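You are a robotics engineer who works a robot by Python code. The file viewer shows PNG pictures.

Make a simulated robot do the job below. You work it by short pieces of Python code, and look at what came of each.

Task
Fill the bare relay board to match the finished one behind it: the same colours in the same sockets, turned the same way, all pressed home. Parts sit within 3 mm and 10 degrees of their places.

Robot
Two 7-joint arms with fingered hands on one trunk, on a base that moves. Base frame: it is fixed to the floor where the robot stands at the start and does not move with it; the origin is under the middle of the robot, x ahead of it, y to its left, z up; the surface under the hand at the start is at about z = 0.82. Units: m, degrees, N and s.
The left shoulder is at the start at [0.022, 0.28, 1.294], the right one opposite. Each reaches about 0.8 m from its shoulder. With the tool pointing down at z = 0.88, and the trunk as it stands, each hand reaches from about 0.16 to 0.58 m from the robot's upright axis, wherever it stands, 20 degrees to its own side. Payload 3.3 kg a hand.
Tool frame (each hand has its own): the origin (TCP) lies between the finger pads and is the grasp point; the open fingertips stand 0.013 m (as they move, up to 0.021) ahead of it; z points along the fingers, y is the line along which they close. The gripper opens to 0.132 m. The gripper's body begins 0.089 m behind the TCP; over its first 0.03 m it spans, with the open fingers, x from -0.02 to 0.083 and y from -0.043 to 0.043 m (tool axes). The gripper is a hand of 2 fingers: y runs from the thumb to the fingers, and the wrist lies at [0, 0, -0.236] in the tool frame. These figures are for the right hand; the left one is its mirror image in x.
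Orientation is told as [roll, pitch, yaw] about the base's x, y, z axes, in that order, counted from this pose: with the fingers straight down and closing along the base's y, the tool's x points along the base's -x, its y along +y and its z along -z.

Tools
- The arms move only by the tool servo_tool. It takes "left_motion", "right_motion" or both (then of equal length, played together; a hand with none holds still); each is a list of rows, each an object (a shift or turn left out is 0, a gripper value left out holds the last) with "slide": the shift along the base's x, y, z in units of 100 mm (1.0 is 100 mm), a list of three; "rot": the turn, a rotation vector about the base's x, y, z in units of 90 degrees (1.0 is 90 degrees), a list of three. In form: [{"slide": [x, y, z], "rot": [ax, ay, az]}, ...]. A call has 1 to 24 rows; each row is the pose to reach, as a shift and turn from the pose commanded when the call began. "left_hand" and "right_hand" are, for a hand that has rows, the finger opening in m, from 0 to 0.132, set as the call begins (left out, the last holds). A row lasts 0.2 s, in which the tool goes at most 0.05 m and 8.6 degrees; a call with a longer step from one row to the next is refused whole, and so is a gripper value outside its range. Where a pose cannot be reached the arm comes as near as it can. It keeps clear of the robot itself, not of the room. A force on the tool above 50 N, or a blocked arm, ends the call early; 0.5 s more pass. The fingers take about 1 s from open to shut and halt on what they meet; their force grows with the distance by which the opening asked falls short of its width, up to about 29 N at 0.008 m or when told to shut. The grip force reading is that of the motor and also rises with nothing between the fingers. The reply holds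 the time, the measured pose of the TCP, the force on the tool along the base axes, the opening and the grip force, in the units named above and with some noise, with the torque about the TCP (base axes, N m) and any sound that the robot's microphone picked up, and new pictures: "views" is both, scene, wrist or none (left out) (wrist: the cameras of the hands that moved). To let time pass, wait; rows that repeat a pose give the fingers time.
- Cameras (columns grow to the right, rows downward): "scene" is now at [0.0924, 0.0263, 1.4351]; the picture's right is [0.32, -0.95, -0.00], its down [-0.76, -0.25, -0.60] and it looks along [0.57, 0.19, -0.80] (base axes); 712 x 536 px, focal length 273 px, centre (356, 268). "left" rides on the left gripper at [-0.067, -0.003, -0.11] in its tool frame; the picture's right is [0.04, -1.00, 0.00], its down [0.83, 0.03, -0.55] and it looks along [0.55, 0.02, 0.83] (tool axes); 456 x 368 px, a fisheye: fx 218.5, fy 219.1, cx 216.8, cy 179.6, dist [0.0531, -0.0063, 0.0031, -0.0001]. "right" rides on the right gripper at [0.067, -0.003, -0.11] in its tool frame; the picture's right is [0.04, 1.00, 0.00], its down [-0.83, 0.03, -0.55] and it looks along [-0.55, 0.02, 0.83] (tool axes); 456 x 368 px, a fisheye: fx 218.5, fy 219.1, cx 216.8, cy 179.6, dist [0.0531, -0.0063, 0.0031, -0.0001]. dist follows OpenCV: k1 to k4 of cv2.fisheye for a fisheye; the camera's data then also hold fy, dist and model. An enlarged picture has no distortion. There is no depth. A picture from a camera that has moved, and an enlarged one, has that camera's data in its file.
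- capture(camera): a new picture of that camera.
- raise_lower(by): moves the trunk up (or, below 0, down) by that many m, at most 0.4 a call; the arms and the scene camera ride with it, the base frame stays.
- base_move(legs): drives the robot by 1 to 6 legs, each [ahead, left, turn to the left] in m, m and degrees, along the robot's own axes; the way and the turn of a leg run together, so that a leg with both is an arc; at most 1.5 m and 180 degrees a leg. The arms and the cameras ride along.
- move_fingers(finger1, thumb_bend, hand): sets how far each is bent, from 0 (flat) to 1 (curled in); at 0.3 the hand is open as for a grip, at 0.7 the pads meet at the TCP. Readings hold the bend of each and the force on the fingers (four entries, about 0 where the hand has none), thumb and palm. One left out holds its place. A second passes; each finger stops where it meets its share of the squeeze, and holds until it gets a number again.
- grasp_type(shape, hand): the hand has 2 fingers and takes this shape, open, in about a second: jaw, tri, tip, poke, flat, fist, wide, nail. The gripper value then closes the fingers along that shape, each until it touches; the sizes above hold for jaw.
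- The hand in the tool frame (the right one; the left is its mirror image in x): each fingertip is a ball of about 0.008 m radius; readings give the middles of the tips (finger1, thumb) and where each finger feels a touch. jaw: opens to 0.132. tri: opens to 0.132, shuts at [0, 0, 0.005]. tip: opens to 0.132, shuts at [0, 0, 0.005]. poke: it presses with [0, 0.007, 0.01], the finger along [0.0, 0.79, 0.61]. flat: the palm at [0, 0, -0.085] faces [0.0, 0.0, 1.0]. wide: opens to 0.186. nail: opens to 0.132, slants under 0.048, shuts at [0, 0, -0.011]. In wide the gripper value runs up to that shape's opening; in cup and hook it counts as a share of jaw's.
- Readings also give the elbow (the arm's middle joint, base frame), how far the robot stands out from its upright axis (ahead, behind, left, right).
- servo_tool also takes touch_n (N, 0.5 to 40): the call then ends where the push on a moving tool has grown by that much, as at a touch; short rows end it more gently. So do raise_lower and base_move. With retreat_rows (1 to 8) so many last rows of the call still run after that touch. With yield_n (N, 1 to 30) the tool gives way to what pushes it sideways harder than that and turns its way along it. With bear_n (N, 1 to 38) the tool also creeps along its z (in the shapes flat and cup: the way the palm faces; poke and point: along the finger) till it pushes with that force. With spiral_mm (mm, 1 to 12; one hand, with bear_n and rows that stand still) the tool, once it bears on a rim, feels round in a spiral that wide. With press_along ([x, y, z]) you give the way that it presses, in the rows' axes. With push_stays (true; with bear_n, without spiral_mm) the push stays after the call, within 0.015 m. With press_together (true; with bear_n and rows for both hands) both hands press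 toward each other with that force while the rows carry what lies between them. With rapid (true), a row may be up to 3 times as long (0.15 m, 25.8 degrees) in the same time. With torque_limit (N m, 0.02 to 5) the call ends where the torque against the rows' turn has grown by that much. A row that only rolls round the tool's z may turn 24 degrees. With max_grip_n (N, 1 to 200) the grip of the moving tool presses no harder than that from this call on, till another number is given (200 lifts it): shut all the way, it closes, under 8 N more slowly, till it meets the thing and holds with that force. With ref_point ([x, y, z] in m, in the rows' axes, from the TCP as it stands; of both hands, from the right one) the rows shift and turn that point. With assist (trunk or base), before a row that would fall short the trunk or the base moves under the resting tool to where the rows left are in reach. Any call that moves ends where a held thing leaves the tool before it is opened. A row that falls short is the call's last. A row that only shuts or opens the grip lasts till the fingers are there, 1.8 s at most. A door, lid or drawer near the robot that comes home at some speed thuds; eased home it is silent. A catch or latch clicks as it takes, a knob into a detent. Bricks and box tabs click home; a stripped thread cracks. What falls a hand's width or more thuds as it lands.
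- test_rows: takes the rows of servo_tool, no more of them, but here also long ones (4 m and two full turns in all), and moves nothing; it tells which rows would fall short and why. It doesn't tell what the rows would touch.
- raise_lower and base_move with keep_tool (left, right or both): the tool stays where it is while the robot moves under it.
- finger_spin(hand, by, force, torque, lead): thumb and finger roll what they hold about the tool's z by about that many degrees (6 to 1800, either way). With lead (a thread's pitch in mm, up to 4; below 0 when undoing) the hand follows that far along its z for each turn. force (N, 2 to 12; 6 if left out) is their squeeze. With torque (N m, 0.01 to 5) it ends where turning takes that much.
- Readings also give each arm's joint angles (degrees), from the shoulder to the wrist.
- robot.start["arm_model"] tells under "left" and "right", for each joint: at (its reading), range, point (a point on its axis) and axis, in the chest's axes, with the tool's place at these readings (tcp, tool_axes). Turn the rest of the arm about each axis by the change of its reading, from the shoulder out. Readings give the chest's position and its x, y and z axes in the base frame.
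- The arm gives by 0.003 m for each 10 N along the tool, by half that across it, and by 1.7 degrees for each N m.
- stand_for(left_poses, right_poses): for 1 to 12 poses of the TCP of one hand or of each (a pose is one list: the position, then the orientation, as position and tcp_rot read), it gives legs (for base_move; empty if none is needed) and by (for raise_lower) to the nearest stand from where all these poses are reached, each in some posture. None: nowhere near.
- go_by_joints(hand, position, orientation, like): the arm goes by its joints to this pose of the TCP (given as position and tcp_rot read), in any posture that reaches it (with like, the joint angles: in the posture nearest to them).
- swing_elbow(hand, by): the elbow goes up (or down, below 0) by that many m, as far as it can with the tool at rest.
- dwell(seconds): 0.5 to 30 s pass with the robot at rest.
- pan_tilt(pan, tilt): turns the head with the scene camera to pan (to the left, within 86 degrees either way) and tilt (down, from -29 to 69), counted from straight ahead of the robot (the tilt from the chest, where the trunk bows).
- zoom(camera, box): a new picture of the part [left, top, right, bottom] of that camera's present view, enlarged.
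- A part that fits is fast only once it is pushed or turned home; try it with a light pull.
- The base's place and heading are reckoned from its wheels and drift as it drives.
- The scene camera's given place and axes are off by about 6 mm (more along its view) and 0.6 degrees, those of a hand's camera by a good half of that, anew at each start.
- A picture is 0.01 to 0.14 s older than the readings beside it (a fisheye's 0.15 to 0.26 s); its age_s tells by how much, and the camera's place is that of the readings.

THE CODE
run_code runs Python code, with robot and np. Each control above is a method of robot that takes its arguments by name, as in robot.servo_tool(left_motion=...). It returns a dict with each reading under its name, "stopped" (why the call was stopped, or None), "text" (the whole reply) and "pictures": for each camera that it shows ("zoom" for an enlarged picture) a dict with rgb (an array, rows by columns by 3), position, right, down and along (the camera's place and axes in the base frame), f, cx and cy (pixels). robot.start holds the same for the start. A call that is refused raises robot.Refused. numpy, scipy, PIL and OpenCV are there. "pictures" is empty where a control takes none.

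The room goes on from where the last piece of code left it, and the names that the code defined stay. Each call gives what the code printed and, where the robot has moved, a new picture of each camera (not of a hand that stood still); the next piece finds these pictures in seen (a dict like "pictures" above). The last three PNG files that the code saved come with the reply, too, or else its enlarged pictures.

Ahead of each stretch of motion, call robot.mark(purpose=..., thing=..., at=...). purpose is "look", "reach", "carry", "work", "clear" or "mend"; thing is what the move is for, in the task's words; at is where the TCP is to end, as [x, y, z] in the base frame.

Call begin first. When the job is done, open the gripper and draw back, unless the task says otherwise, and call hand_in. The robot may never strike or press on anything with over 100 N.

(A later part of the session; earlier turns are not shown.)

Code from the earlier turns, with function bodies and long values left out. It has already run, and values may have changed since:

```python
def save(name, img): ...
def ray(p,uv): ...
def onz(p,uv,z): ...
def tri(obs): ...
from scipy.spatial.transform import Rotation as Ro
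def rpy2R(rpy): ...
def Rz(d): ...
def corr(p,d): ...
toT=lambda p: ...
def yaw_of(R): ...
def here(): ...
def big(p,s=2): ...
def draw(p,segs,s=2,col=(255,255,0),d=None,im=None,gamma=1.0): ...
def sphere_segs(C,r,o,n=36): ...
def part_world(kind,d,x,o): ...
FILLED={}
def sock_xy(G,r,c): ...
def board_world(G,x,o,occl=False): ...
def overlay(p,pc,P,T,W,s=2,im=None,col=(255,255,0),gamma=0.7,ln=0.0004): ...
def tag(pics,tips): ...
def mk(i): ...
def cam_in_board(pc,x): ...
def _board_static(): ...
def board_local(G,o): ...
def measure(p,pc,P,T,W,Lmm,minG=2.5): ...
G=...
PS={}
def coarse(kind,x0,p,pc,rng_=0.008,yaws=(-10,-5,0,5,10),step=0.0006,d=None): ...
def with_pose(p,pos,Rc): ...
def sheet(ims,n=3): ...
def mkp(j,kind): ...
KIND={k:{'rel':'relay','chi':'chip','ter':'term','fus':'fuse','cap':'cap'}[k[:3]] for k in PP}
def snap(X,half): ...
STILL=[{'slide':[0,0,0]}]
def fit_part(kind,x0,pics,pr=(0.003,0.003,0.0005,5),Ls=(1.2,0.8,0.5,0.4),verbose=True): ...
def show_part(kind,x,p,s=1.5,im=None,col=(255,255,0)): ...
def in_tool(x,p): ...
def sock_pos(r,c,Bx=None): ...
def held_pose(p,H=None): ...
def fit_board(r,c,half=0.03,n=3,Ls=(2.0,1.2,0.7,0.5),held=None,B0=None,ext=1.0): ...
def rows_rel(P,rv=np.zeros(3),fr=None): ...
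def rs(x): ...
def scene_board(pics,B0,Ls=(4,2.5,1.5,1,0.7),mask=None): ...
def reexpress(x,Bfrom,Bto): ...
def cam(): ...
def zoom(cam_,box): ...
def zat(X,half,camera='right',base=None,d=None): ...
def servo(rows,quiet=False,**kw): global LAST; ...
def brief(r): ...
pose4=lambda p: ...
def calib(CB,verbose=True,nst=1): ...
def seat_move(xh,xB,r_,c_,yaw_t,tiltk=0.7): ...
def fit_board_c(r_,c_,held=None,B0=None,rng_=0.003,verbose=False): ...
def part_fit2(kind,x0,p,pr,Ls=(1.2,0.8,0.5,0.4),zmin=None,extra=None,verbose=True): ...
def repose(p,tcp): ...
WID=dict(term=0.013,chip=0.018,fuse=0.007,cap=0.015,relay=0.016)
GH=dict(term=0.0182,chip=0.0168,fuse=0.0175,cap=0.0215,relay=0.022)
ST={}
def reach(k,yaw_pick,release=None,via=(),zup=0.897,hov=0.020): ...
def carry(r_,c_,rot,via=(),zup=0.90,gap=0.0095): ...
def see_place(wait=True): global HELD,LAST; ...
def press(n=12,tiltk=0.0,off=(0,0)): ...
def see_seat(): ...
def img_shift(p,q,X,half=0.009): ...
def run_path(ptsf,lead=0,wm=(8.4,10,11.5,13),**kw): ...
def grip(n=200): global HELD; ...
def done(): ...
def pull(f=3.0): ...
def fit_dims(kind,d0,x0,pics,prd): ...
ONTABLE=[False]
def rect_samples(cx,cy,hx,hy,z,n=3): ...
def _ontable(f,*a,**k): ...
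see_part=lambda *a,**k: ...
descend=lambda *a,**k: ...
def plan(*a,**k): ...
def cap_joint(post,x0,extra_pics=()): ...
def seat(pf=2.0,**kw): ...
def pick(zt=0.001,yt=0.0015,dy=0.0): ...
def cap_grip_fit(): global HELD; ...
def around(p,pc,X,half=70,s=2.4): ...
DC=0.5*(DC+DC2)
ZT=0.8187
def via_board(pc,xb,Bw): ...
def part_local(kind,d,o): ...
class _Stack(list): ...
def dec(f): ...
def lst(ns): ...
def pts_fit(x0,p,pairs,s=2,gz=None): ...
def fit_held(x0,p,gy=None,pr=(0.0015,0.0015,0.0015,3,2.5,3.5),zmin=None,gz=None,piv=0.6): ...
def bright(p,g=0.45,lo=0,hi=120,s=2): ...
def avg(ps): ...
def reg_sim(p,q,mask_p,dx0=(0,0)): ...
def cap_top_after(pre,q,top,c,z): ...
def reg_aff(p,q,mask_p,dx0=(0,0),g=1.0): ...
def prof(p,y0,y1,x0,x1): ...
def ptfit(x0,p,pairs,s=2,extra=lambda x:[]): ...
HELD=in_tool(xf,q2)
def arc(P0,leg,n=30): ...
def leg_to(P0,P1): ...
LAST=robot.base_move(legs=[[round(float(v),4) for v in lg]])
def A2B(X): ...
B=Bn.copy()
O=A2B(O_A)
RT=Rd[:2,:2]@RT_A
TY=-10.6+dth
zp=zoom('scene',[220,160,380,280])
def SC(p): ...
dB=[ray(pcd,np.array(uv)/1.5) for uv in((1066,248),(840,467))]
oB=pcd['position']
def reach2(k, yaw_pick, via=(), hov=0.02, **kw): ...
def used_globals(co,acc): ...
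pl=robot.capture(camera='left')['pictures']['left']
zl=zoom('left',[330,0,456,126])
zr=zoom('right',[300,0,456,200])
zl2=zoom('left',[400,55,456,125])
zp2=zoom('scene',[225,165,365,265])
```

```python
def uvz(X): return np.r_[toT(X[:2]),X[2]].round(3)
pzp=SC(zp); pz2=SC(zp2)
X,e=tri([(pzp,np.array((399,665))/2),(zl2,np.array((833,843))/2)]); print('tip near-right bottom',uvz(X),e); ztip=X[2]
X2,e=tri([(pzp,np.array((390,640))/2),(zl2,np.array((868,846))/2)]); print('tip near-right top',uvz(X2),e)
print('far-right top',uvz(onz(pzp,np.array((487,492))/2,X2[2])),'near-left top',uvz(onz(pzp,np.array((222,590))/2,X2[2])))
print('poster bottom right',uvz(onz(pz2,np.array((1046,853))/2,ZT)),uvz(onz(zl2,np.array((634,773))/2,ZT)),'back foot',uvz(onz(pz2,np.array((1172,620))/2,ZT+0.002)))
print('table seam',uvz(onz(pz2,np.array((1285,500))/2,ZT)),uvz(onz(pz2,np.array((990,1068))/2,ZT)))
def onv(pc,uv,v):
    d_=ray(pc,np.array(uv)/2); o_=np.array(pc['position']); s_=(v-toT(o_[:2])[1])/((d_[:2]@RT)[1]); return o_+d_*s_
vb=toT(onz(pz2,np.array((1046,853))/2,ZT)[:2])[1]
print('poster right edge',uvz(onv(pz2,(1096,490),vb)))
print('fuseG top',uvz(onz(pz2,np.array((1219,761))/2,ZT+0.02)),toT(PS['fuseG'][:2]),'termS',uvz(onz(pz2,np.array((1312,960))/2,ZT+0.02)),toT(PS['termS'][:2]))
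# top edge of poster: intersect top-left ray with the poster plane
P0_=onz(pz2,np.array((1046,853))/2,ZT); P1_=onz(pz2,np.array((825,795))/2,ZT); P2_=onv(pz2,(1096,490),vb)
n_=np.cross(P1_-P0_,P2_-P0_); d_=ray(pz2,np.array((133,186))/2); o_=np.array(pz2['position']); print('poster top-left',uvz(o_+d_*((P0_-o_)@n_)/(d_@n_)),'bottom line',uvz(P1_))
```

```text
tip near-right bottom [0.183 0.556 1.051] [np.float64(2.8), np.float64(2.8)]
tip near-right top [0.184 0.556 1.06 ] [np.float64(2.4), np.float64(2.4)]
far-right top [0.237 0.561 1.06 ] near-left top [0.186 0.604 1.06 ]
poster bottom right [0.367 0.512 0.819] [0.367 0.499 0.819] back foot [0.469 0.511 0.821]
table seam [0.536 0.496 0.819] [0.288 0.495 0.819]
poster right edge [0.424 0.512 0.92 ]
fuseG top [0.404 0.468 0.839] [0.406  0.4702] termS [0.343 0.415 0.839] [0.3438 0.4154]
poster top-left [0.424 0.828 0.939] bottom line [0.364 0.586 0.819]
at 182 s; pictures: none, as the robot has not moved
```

```python
def T2W(u,v,z): return np.r_[O+RT@np.array([u,v]),z]
FINc=T2W(0.329,0.181,0.857); FINyaw=TY-1.05
KROW=[['cap','chip','chip','chip','cap'],['relay','relay','relay','cap','relay'],['fuse']*5,['term','term','cap','term','term']]
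SZ={'cap':(0.016,0.016,0.0255),'chip':(0.018,0.022,0.0235),'relay':(0.016,0.028,0.0258),'fuse':(0.0076,0.020,0.020),'term':(0.013,0.020,0.0215)}
def obstacles(skip=None):
    Ob=[]
    def add(n,c,Rm,h_): Ob.append((n,np.array(c,float),Rm,np.array(h_,float)))
    Rt_=Rz(TY)
    add('wall',T2W(0.552+0.5,0.3,1),Rt_,(0.5,2,2))
    add('model arm',T2W(0.21,0.553+0.1,1.07),Rt_,(0.03,0.1,0.025))
    an=np.degrees(np.arctan2(0.060,0.121))
    add('poster',T2W(0.398,0.511+0.16,0.880),Rt_@Ro.from_euler('y',an,degrees=True).as_matrix(),(0.002,0.16,0.069))
    add('poster foot',T2W(0.418,0.511+0.16,ZT),Rt_,(0.052,0.16,0.003))
    Rf=Rz(FINyaw); add('finished pcb',FINc-[0,0,0.001],Rf,(0.0818,0.1098,0.001)); add('finished base',np.r_[FINc[:2],ZT],Rf,(0.086,0.114,0.006))
    for r_ in range(4):
        for c_ in range(5):
            s_=SZ[KROW[r_][c_]]
            add('finished part %d%d'%(r_,c_),FINc+Rf@np.r_[sock_xy(G,r_,c_),s_[2]/2],Rf,np.array(s_)/2)
            if (r_,c_) in FILLED and FILLED[(r_,c_)]!=skip: add('seated %d%d'%(r_,c_),sock_pos(r_,c_)+[0,0,s_[2]/2],Rz(B[3]),np.array(s_)/2)
    for k in PS:
        if k not in FILLED.values() and k!=skip:
            s_=SZ[KIND[k]]; add(k,np.r_[PS[k][:2],ZT+s_[2]/2],Rz(PS[k][3]),np.array(s_)/2)
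    return Ob
def hand_balls(op):
    a=op/2+0.008; L=[]
    for s_ in(1,-1):
        J=np.array([[0,s_*a,0.0045,0.008],[0,s_*(a+0.011+(0.024-a)*0.22+(0.004 if s_>0 else 0)),-0.016,0.0095],[0,s_*(0.047+(a-0.024)*0.25),-0.043,0.011],[0,s_*0.032,-0.085,0.012]])
        for A,Bq in zip(J[:-1],J[1:]): L+=[A+(Bq-A)*k for k in np.linspace(0,1,7)]
    L+=[[0,y,z,0.027] for y in(-0.021,0,0.021) for z in(-0.11,-0.125)]
    L+=[[0,0,z,0.036] for z in(-0.15,-0.18)]+[[0,0,-0.236,0.058],[0,0,-0.31,0.058]]
    L+=[[0.071,-0.002,-0.116,0.018],[0.05,0,-0.13,0.012],[0.07,0,-0.145,0.012]]
    return np.array(L,float)
def clearance(poses,op,skip=None,held=None,n=4):
    Hb=hand_balls(op)
    if held is not None:
        s_=np.array(SZ[held[0]]); C=np.array([[a*s_[0]/2,b*s_[1]/2,0.001] for a in(-1,1) for b in(-1,0,1)])
        Hb=np.vstack([Hb,np.c_[held[1][0]+C@held[1][1].T,np.full(len(C),0.001)]])
    P=np.array([t_+Hb[:,:3]@R_.T for t_,R_ in poses]); out=[]
    for nm,c_,Rm,h_ in obstacles(skip):
        q_=np.abs((P-c_)@Rm)-h_; d_=np.linalg.norm(np.maximum(q_,0),axis=2)+np.minimum(q_.max(2),0)-Hb[:,3]
        i,j=np.unravel_index(d_.argmin(),d_.shape); out.append((round(d_.min()*1000,1),nm,int(i),int(j)))
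    return [(float(a),b,c_,d_) for a,b,c_,d_ in sorted(out)[:n]]
def rows_poses(rows,p0,Rn):
    K=[np.zeros(6)]+[np.r_[r_['slide'],r_['rot']] for r_ in rows]; out=[]
    for a,b in zip(K[:-1],K[1:]):
        for f_ in(1/3,2/3,1):
            k=a+(b-a)*f_; out.append((p0+k[:3]*0.1,Ro.from_rotvec(k[3:]*90,degrees=True).as_matrix()@Rn))
    return out
MINC=[3.0]
def run_path(ptsf,lead=0,wm=(8.4,10,11.5,13),**kw):
    pk={k:kw.pop(k) for k in('vmax','rad','Rend') if k in kw}
    p0,Rn=here(); pts=ptsf(p0,yaw_of(Rn))
    for w in wm:
        rows=plan(p0,Rn,pts,wmax=w,nmax=99,**pk)
        if len(rows)+lead>24: continue
        rows=STILL*lead+rows
        holding=LAST['right_finger forces'][0]>3 and 'right_hand' not in kw
        op=kw.get('right_hand',LAST['right_opening'])
        skip=ST['k'] if holding else ST.get('last')
        cl=clearance(rows_poses(rows,p0,Rn),op,skip=skip,held=(ST['kind'],HELD) if holding else None)
        print('rows',len(rows),'turn',round(pts[-1][3],1),'clear mm',cl)
        if cl[0][0]<MINC[0] or DRY[0]: print('not moved'); return None
        tx=robot.test_rows(right_motion=rows)['text']
        if not tx.startswith('every row'): print(tx); return None
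        if w>8.5: kw['rapid']=True
        return servo(rows,**kw)
    print('too many rows')
def done():
    FILLED[ST['rc']]=ST['k']; ST['last']=ST['k']
DRY=[True]; ST['last']='fuseR1'; print(ST['yaw'])
reach('termS',PS['termS'][3]+90,release=0.013)
reach('termS',PS['termS'][3]+90,release=0.013,via=[T2W(0.17,0.41,0.897)])
for k,yw in [('termS',204),('fuseY',-0.6),('capK2',-17),('termG1',104),('chipP1',71.5),('relO',228.4),('relB2',65),('relK',-75),('relK',105),('termO',162.8),('termO',-17.2),('relB1',123.6),('fuseG',-11),('fuseG',169),('fuseG',79)]:
    kind=KIND[k]; op=(0.019 if yw==79 else WID[kind])+0.009
    print(k,yw,clearance([(np.r_[PS[k][:2],ZT+GH[kind]+0.0052+dz],rpy2R([0,0,yw])) for dz in np.arange(0,0.06,0.004)],op,skip=k))
```

```text
260.877257315814
Traceback (most recent call last):
  File "code129", line 72, in <module>
    reach('termS',PS['termS'][3]+90,release=0.013)
    ~~~~~^^^^^^^^^^^^^^^^^^^^^^^^^^^^^^^^^^^^^^^^^
  File "code129", line 61, in run_path
    cl=clearance(rows_poses(rows,p0,Rn),op,skip=skip,held=(ST['kind'],HELD) if holding else None)
                 ~~~~~~~~~~^^^^^^^^^^^^
  File "code129", line 45, in rows_poses
    K=[np.zeros(6)]+[np.r_[r_['slide'],r_['rot']] for r_ in rows]; out=[]
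                                       ~~^^^^^^^
KeyError: 'rot'
at 182 s; pictures: none, as the robot has not moved
```

```python
def rows_poses(rows,p0,Rn):
    K=[np.zeros(6)]+[np.r_[r_.get('slide',[0,0,0]),r_.get('rot',[0,0,0])] for r_ in rows]; out=[]
    for a,b in zip(K[:-1],K[1:]):
        for f_ in(1/3,2/3,1):
            k=a+(b-a)*f_; out.append((p0+k[:3]*0.1,Ro.from_rotvec(k[3:]*90,degrees=True).as_matrix()@Rn))
    return out
reach('termS',PS['termS'][3]+90,release=0.013)
reach('termS',PS['termS'][3]+90,release=0.013,via=[T2W(0.17,0.41,0.897)])
for k,yw in [('termS',204),('fuseY',-0.6),('capK2',-17),('termG1',104),('chipP1',71.5),('relO',228.4),('relB2',65),('relK',-75),('relK',105),('termO',162.8),('termO',-17.2),('relB1',123.6),('fuseG',-11),('fuseG',169),('fuseG',79)]:
    kind=KIND[k]; op=(0.019 if yw==79 else WID[kind])+0.009
    print(k,yw,clearance([(np.r_[PS[k][:2],ZT+GH[kind]+0.0052+dz],rpy2R([0,0,yw])) for dz in np.arange(0,0.06,0.004)],op,skip=k))
```

```text
rows 15 turn -56.8 clear mm [(22.1, 'termS', 44, 0), (34.8, 'relO', 44, 21), (35.5, 'model arm', 21, 54), (44.3, 'relB2', 44, 3)]
not moved
rows 15 turn -56.8 clear mm [(22.1, 'termS', 44, 0), (34.8, 'relO', 44, 21), (37.3, 'seated 02', 23, 0), (44.3, 'relB2', 44, 3)]
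not moved
termS 204 [(18.0, 'relO', 0, 26), (23.4, 'relB2', 0, 6), (44.3, 'poster', 0, 52), (64.0, 'fuseG', 0, 22)]
fuseY -0.6 [(2.1, 'capK2', 0, 25), (21.8, 'relK', 0, 6), (23.3, 'finished pcb', 0, 8), (24.1, 'termG1', 0, 1)]
capK2 -17 [(9.3, 'fuseY', 0, 2), (20.9, 'termG1', 0, 4), (31.8, 'wall', 0, 50), (38.6, 'finished pcb', 0, 27)]
termG1 104 [(1.3, 'fuseY', 0, 2), (5.0, 'wall', 0, 50), (27.5, 'capK2', 0, 6), (33.0, 'finished pcb', 0, 10)]
chipP1 71.5 [(7.2, 'wall', 0, 50), (36.4, 'relK', 0, 1), (38.1, 'relB2', 0, 8), (44.5, 'relB1', 0, 4)]
relO 228.4 [(13.6, 'termS', 0, 4), (71.1, 'relB2', 0, 10), (73.3, 'model arm', 0, 50), (84.0, 'poster', 0, 52)]
relB2 65 [(36.0, 'termS', 0, 6), (44.8, 'chipP1', 0, 30), (47.7, 'relK', 0, 29), (55.0, 'finished pcb', 0, 27)]
relK -75 [(8.8, 'finished pcb', 0, 29), (12.3, 'finished part 00', 0, 34), (21.6, 'finished base', 0, 21), (25.6, 'chipP1', 0, 5)]
relK 105 [(5.8, 'finished pcb', 0, 6), (12.3, 'finished part 00', 0, 13), (21.6, 'finished base', 0, 0), (27.1, 'chipP1', 0, 25)]
termO 162.8 [(8.1, 'wall', 0, 52), (42.7, 'finished pcb', 0, 29), (43.3, 'finished base', 0, 21), (60.1, 'finished part 04', 0, 34)]
termO -17.2 [(38.8, 'wall', 0, 50), (42.5, 'finished pcb', 0, 6), (43.3, 'finished base', 0, 0), (60.1, 'finished part 04', 0, 13)]
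relB1 123.6 [(25.7, 'wall', 0, 52), (30.5, 'relB2', 0, 6), (51.1, 'chipP1', 0, 2), (55.8, 'fuseG', 0, 0)]
fuseG -11 [(-12.6, 'poster', 3, 13), (21.4, 'poster foot', 0, 1), (33.0, 'relB1', 0, 26), (49.5, 'termS', 0, 27)]
fuseG 169 [(-12.6, 'poster', 3, 34), (21.8, 'poster foot', 0, 21), (32.0, 'relB1', 0, 5), (47.7, 'termS', 0, 6)]
fuseG 79 [(15.5, 'poster', 0, 42), (27.8, 'relB1', 0, 26), (35.5, 'poster foot', 0, 0), (43.0, 'termS', 0, 6)]
at 182 s; pictures: none, as the robot has not moved
```

```python
DRY[0]=False
r=reach('termS',PS['termS'][3]+90,release=0.013)
if r: save('b.png',see_part())
```

```text
rows 15 turn -56.8 clear mm [(22.1, 'termS', 44, 0), (34.8, 'relO', 44, 21), (35.5, 'model arm', 21, 54), (44.3, 'relB2', 44, 3)]
t 186.9 pos [0.6852, 0.3124, 0.8732] rot [0.1, -0.5, -156.1] F [-0.2, -0.5, 1.0] open 0.013 fing [0.1, 0.0] q [81, 51, -115, 82, -57, -1, -111]
edges 54 median |r| mm 0.049 inliers 0.96
part [  0.6834   0.31     0.8187 113.4019] sd [0.33 0.19 0.67] 0.74 moved [-1.1 -3.1  0. ]
at 187 s; pictures: scene, right, b.png
```

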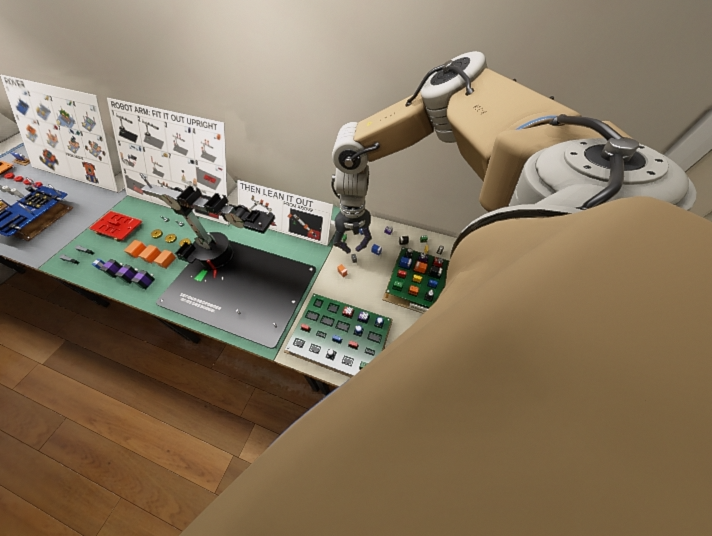

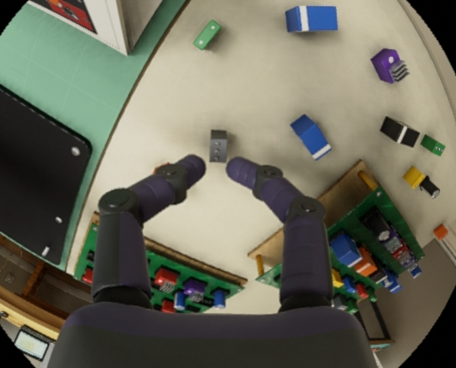

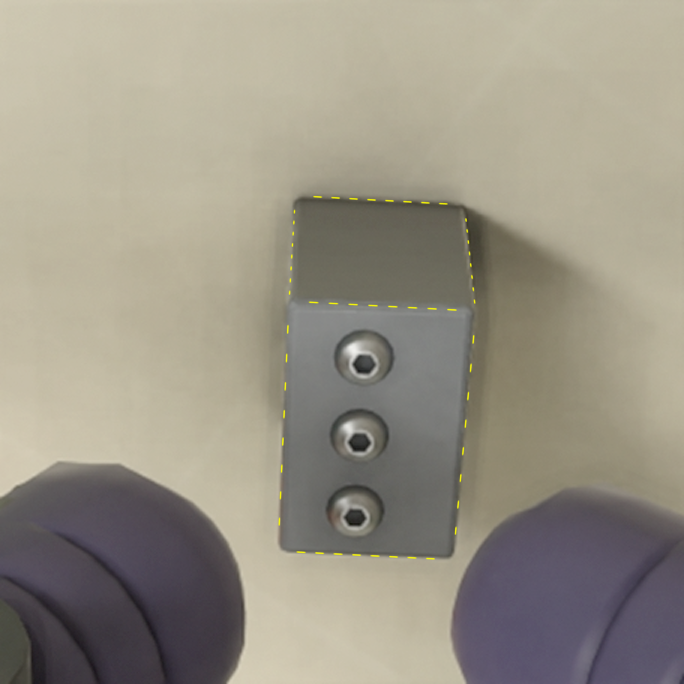

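```python
ok=pick()
```

```text
t 188.1 pos [0.6812, 0.3101, 0.8441] rot [-0.1, 0.0, -156.5] F [-0.6, -0.2, 0.7] open 0.0232 fing [0.1, 0.0] q [76, 49, -116, 79, -52, -2, -111]
edges 56 median |r| mm 0.047 inliers 0.96
tips in part mm [ 0.16  1.68 18.9 ] yaw off 0.23 table 0.8195
pick ok False
at 188 s; pictures: scene, right, a.png
```

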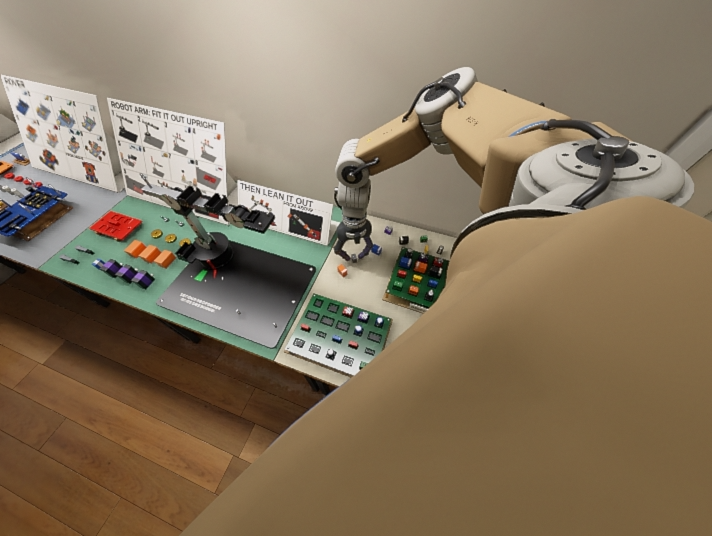

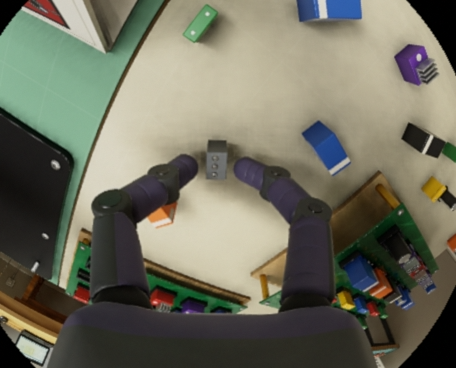

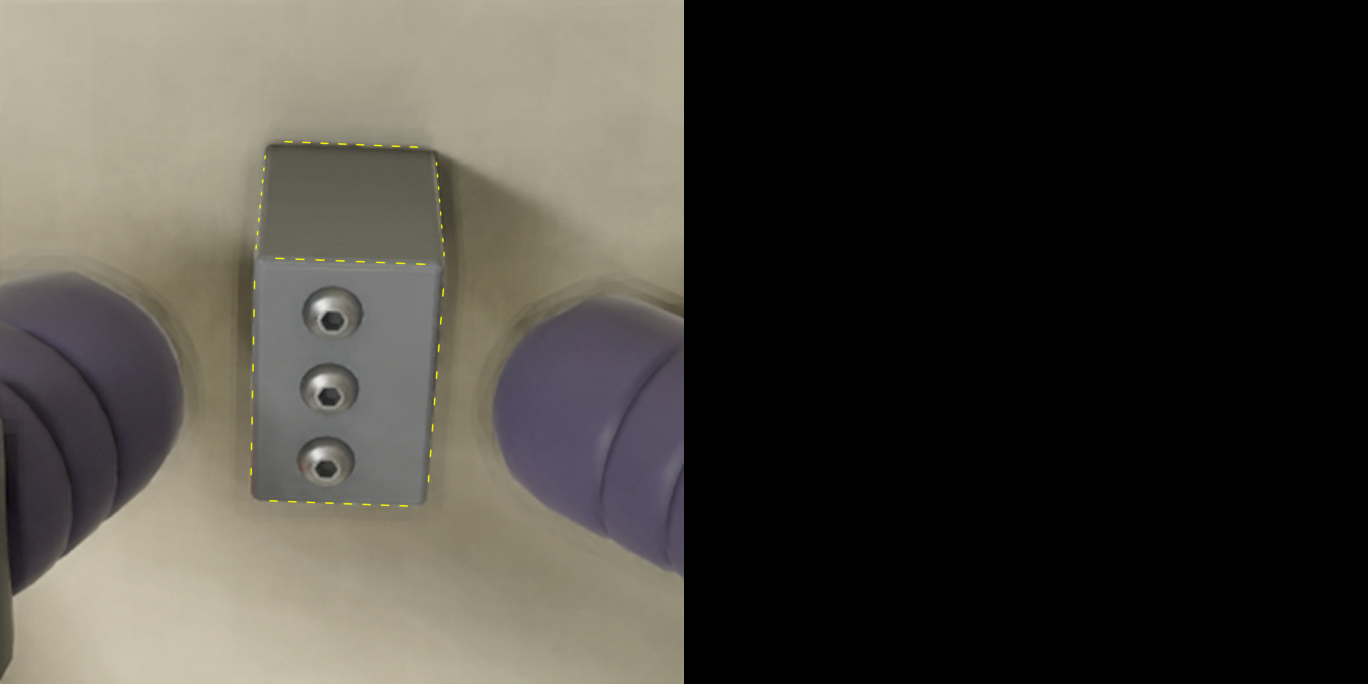

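```python
save('a.png',grip())
if LAST['right_finger forces'][0]>8 and 0.008<LAST['right_opening']<0.014:
    r=carry(3,3,-123)
    if r: save('b.png',see_place())
```

```text
t 189.5 pos [0.6816, 0.3104, 0.8442] rot [-0.1, 0.0, -156.5] F [0.0, 0.5, 0.0] open 0.0104 fing [27.1, 27.0] q [76, 49, -116, 79, -52, -2, -111]
edges 40 median |r| mm 0.063 inliers 0.97
held [  0.6836   0.3119   0.8216 113.6011  -0.0341  -0.9675] sd [0.23 0.24 0.44] [0.5 0.5 1. ] tips in part [-0.47  1.63 17.62]
rows 22 turn -122.7 clear mm [(13.7, 'seated 23', 65, 23), (18.0, 'seated 02', 34, 57), (18.1, 'seated 13', 44, 55), (20.6, 'relO', 0, 26)]
t 194.9 pos [0.3829, 0.2718, 0.8664] rot [0.2, 0.1, 81.0] F [-0.6, 0.1, -0.3] open 0.0102 fing [27.0, 27.1] q [72, 17, -121, 124, -68, -33, 84]
edges 41 median |r| mm 0.107 inliers 0.95
held [ 0.3833  0.2697  0.845  -9.0909  0.0252 -1.8122] sd [0.21 0.24 0.39] [0.5 0.5 0.9] tips in part [-0.32  1.45 17.35]
edges 124 median |r| mm 0.109 inliers 0.87
board [ 0.446   0.3004  0.8362 -9.1998 -0.0906  0.1076] sd [0.07 0.07 0.12] | in socket mm [0.04 1.68 8.65] turn 0.11
at 195 s; pictures: scene, right, a.png, b.png
```

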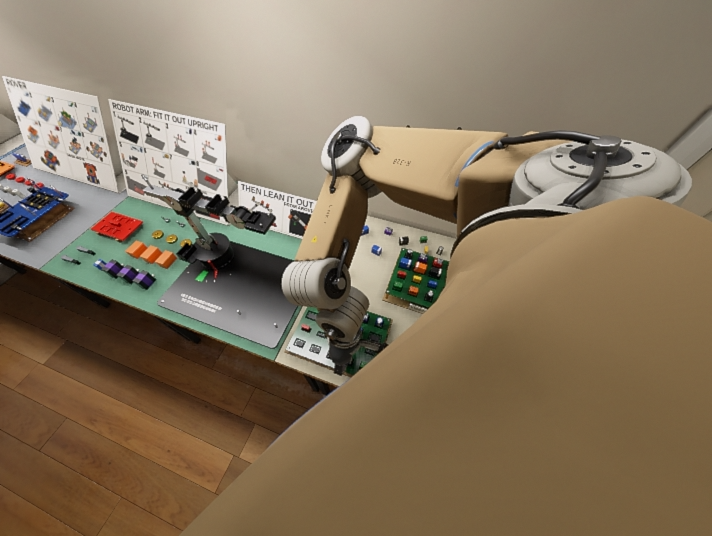

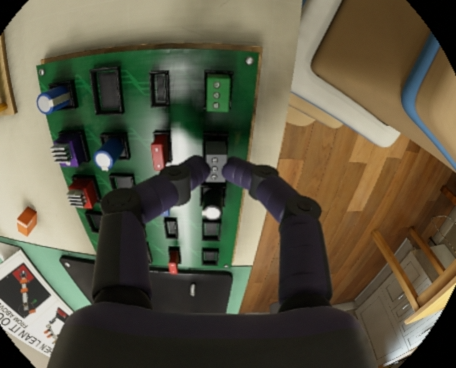

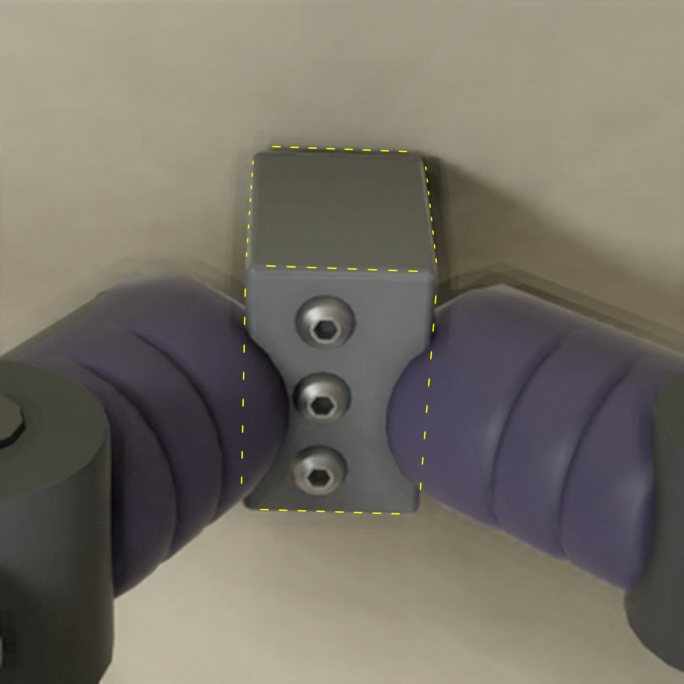

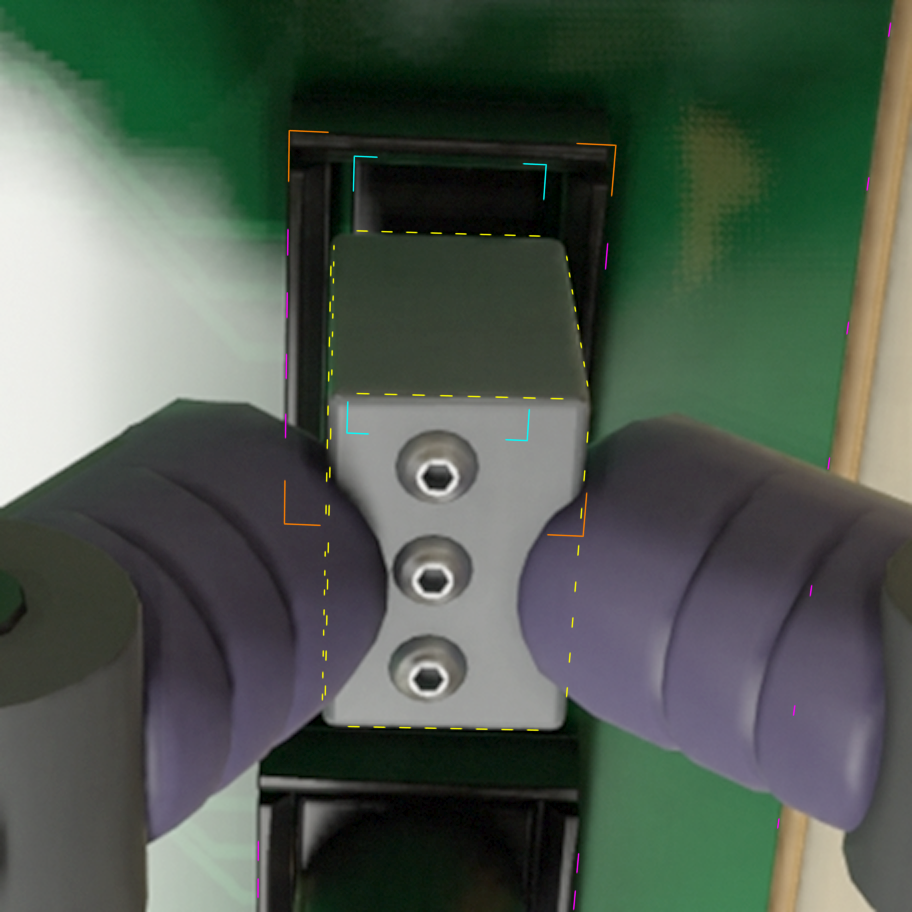

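```python
seat(n=12,pf=1.2,tiltk=0)
B=np.array([0.446,0.3004,0.8364,-9.14])
```

```text
move mm [-0.3  -1.65 -8.65] turn [ 0.    0.   -0.11]
t 198.0 pos [0.3828, 0.2696, 0.8583] rot [0.4, 0.2, 80.3] F [0.3, 0.2, 0.9] open 0.0107 fing [29.1, 29.4] q [71, 18, -121, 122, -66, -34, 82]
   > heard: snap
   > stopped in row 10 (right hand): the force on the tool changed by as much as was asked; the commanded pose now lies on the row's line, as far along as the tool got
t 198.6 pos [0.3828, 0.2696, 0.8583] rot [0.4, 0.1, 80.3] F [1.4, 0.9, 0.9] open 0.0107 fing [28.5, 29.6] q [71, 17, -121, 122, -66, -35, 83]
edges 121 median |r| mm 0.096 inliers 0.74
by the grip, in socket mm [ 0.38 -0.04 -0.25] tips [[-0.0007, 0.0107, 0.0044], [0.0001, -0.0117, 0.0028]]
seated True rim False
at 199 s; pictures: scene, right, c.png
```

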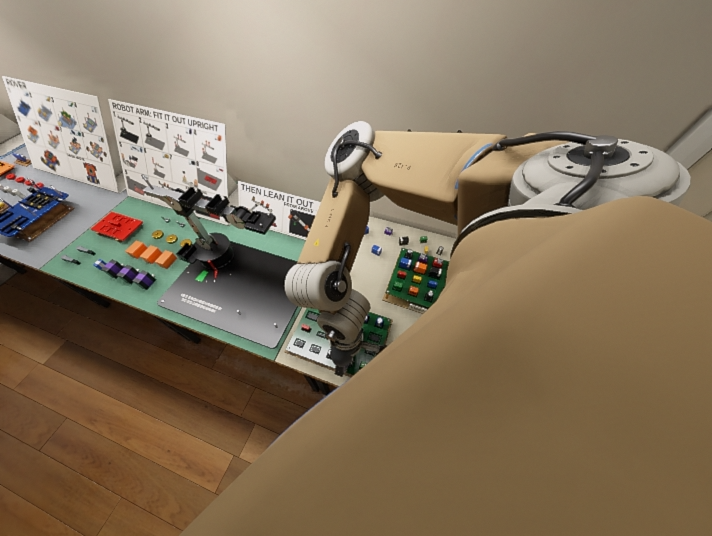

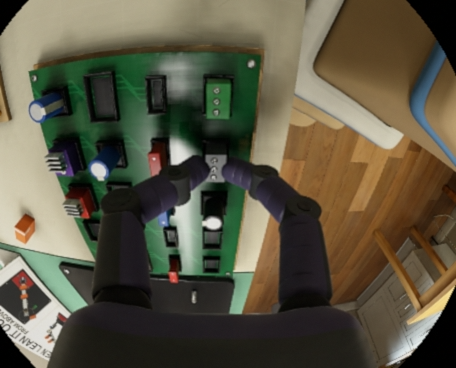

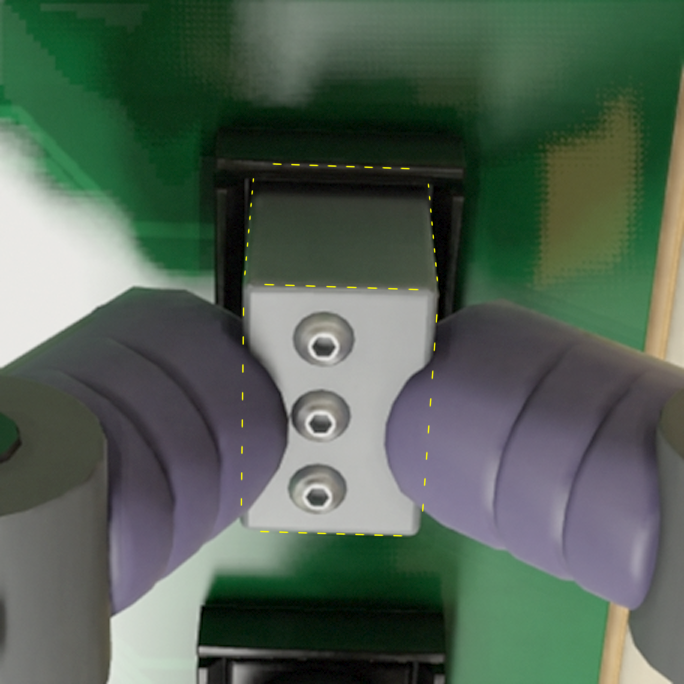

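```python
r=reach('capK2',PS['capK2'][3]-270,release=0.019,zup=0.9,via=[T2W(0.24,0.26,0.918),T2W(0.43,0.185,0.918)])
if r: save('b.png',see_part())
```

```text
rows 20 turn -97.5 clear mm [(4.2, 'seated 23', 0, 24), (22.5, 'capK2', 59, 0), (22.7, 'finished part 11', 41, 0), (23.1, 'finished part 12', 41, 21)]
t 204.3 pos [0.7623, 0.0597, 0.8783] rot [-0.1, 0.2, -16.7] F [0.1, -0.6, 0.1] open 0.019 fing [0.0, 0.0] q [78, 89, -120, 86, -47, 2, 75]
edges 97 median |r| mm 0.098 inliers 0.90
part [  0.7637   0.0574   0.819  249.9086] sd [0.37 0.14 0.7 ] 1.2 moved [ 1.6 -2.4  0.3]
at 204 s; pictures: scene, right, b.png
```

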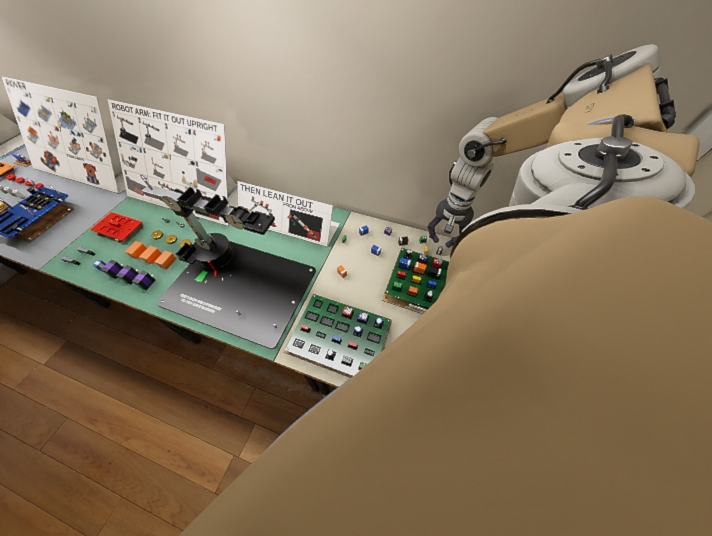

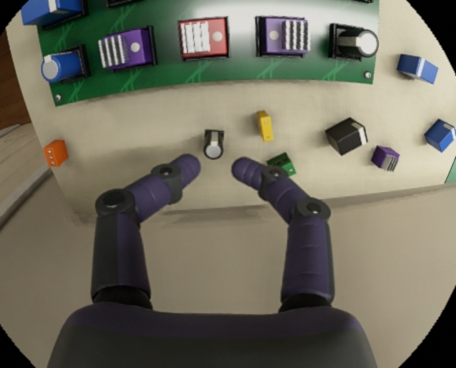

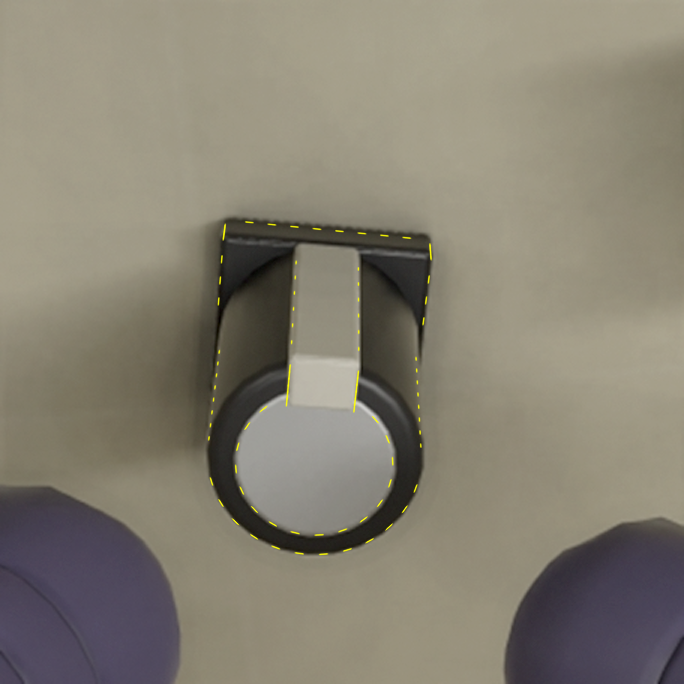

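```python
print(uvz(np.array(LAST['right_elbow'])))
bR=cam()
zd2=zoom('right',[0,130,130,270]); zd2c=repose(zd2,LAST['right_position'])
save('a.png',big(bright(zd2,0.8,0,200),2))
zd3=zoom('right',[330,120,456,260]); save('b.png',big(bright(zd3,0.8,0,220),2))
```

```text
[0.371 0.054 1.319]
at 204 s; pictures: a.png, b.png
```

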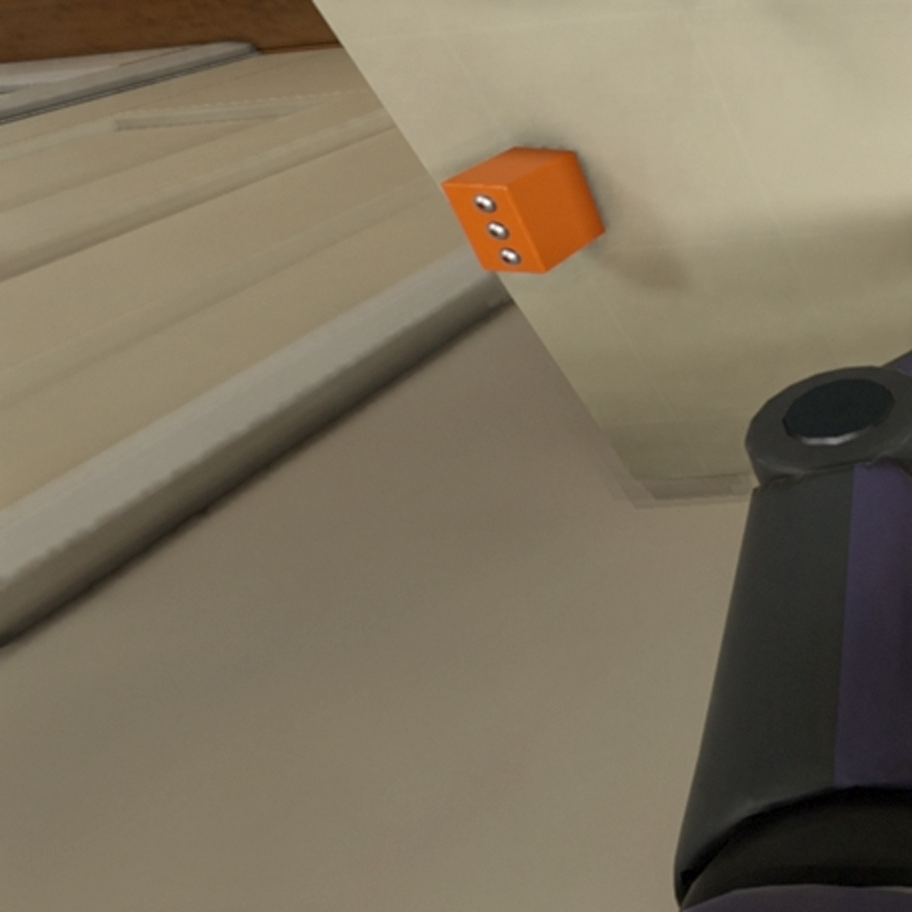

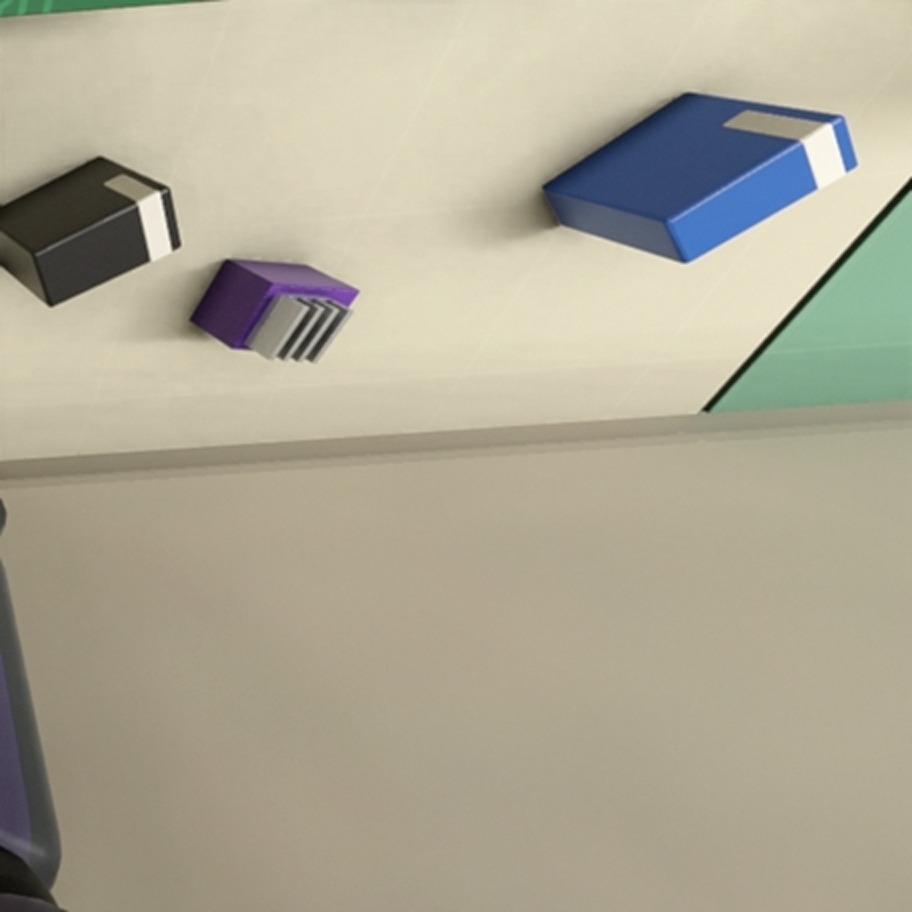

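```python
pcw=corr(zd2c,DC); ow=toT(np.array(pcw['position'][:2]))
for uv in ((2,643),(210,508),(510,301)):
    dw=ray(pcw,np.array(uv)/2)[:2]@RT
    for d_ in dB[:1]:
        s=np.linalg.solve(np.c_[dw,-d_[:2]@RT],toT(oB[:2])-ow); print('frame at wall',(ow+dw*s[0]).round(4),np.degrees(np.arctan2(dw[1],dw[0])).round(2))
for uv in ((2,588),(495,279)):
    dw=ray(pcw,np.array(uv)/2)[:2]@RT; s_=(-0.156-ow[1])/dw[1]; print('frame front',(ow+dw*s_).round(4))
print('table corner',uvz(onz(pcw,np.array((633,478))/2,ZT)))
pc3=corr(repose(zd3,LAST['right_position']),DC)
print('back edge',[uvz(onz(pc3,np.array(uv)/2,ZT)) for uv in((5,460),(350,437),(705,413))])
ims=[]; PS3={}
for k in ('fuseY','termG1','relK','chipP1','termO','relB1','relB2'):
    kind=KIND[k]; z=snap(PS[k][:3]+[0,0,0.01],0.03)
    if z is None: continue
    pc=corr(z,DC); ONTABLE[0]='plain'
    x0=coarse(kind,PS[k].copy(),z,pc,0.007,(-4,-2,0,2,4),0.0006); ONTABLE[0]=False
    PS3[k]=x0; print(k,((x0-PS[k])[:2]*1000).round(1),round(x0[3]-PS[k][3],1),toT(x0[:2]).round(3))
    ims.append(show_part(kind,x0,z,1))
save('a.png',sheet(ims,4))
```

```text
frame at wall [ 0.5492 -0.1511] -64.99
frame at wall [ 0.5516 -0.1526] -64.75
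frame at wall [ 0.5516 -0.1526] -64.75
frame front [ 0.54  -0.156]
frame front [ 0.5422 -0.156 ]
table corner [ 0.542 -0.006  0.819]
back edge [array([0.541, 0.299, 0.819]), array([0.54 , 0.399, 0.819]), array([0.54 , 0.498, 0.819])]
fuseY [ 1.4 -1.6] 0.0 [0.452 0.218]
termG1 [ 1.4 -2.2] 2.0 [0.491 0.233]
relK [ 1.4 -1.6] 2.0 [0.462 0.291]
chipP1 [ 2.  -0.4] 0.0 [0.489 0.349]
termO [-0.4 -4. ] 0.0 [0.456 0.022]
relB1 [ 2. -1.] 4.0 [0.46  0.422]
relB2 [ 1.4 -0.4] 4.0 [0.397 0.361]
at 204 s; pictures: a.png
```

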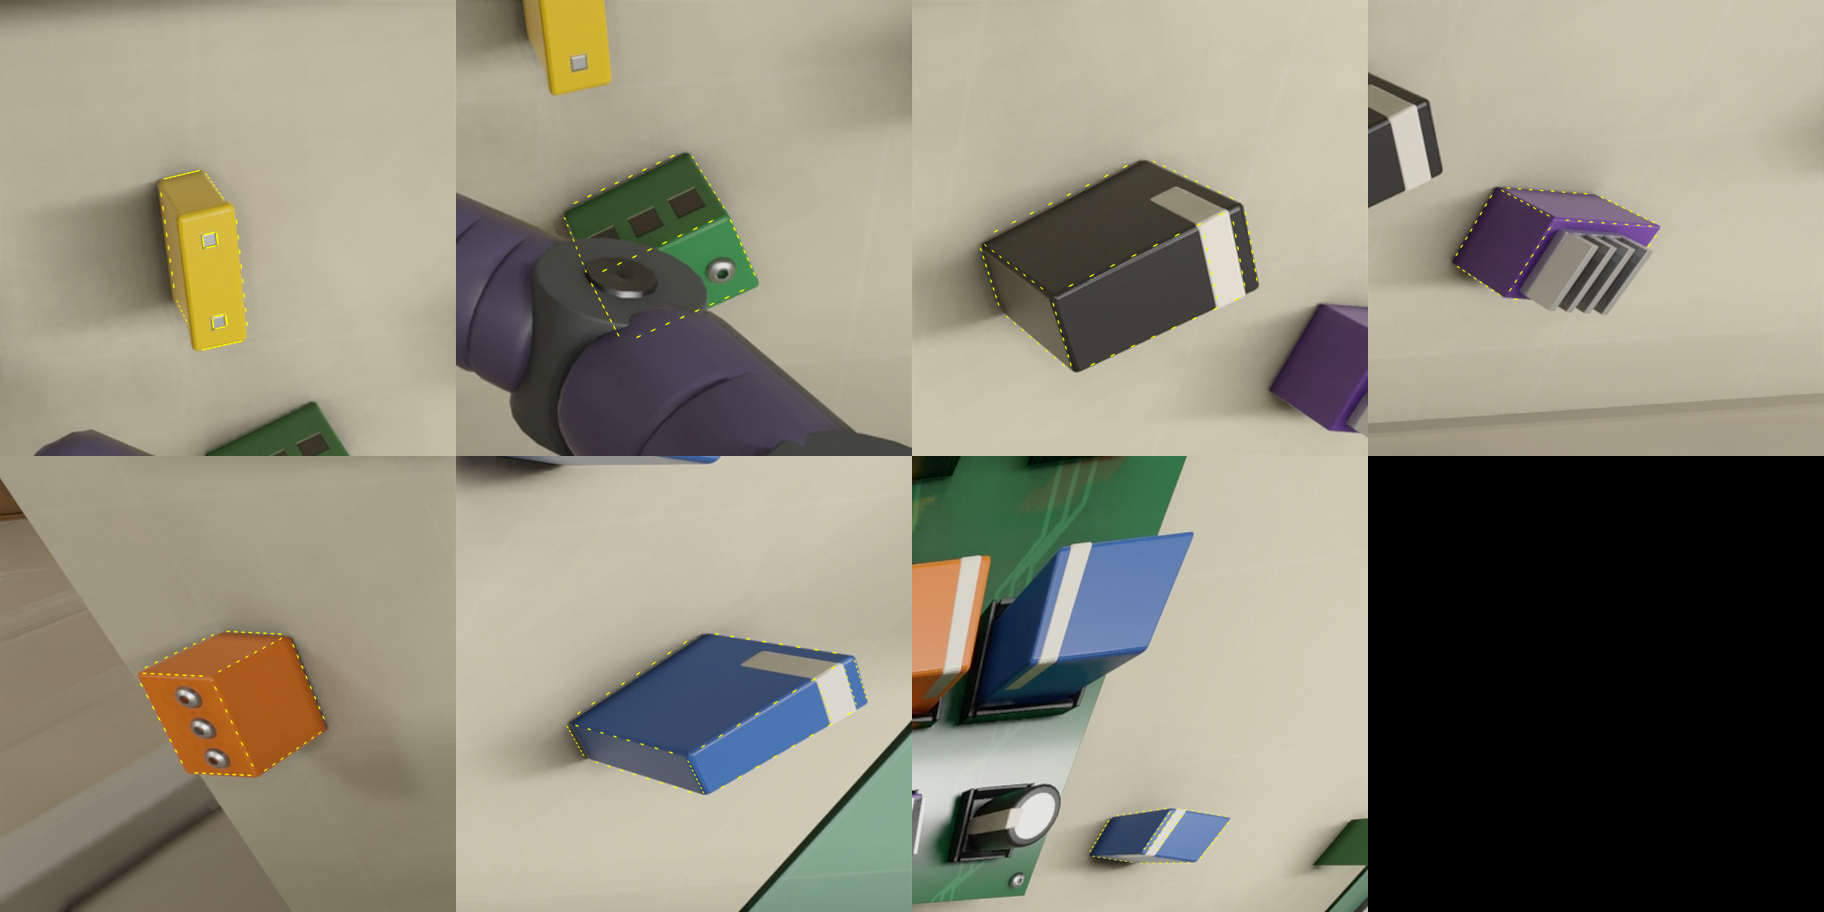

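```python
for k in PS3: PS[k]=PS3[k].copy()
t,R=here()
zh=zoom('scene',[418,165,500,255]); pch=SC(zh)
Hb=hand_balls(LAST['right_opening']); im=None; segs=[]
for j in (0,6,13,20,21,27,34,41,42,46,48,49,52): segs+=sphere_segs(t+R@Hb[j,:3],Hb[j,3],np.array(pch['position']))
save('a.png',draw(pch,segs,2,(255,255,0),None,big(zh,2)))
zh2=zoom('scene',[430,100,540,200]); pch2=SC(zh2); segs=[]
for j in (48,49,50,51): segs+=sphere_segs(t+R@Hb[j,:3],Hb[j,3],np.array(pch2['position']))
save('b.png',draw(pch2,segs,2,(255,255,0),None,big(zh2,2)))
```

```text
at 204 s; pictures: a.png, b.png
```

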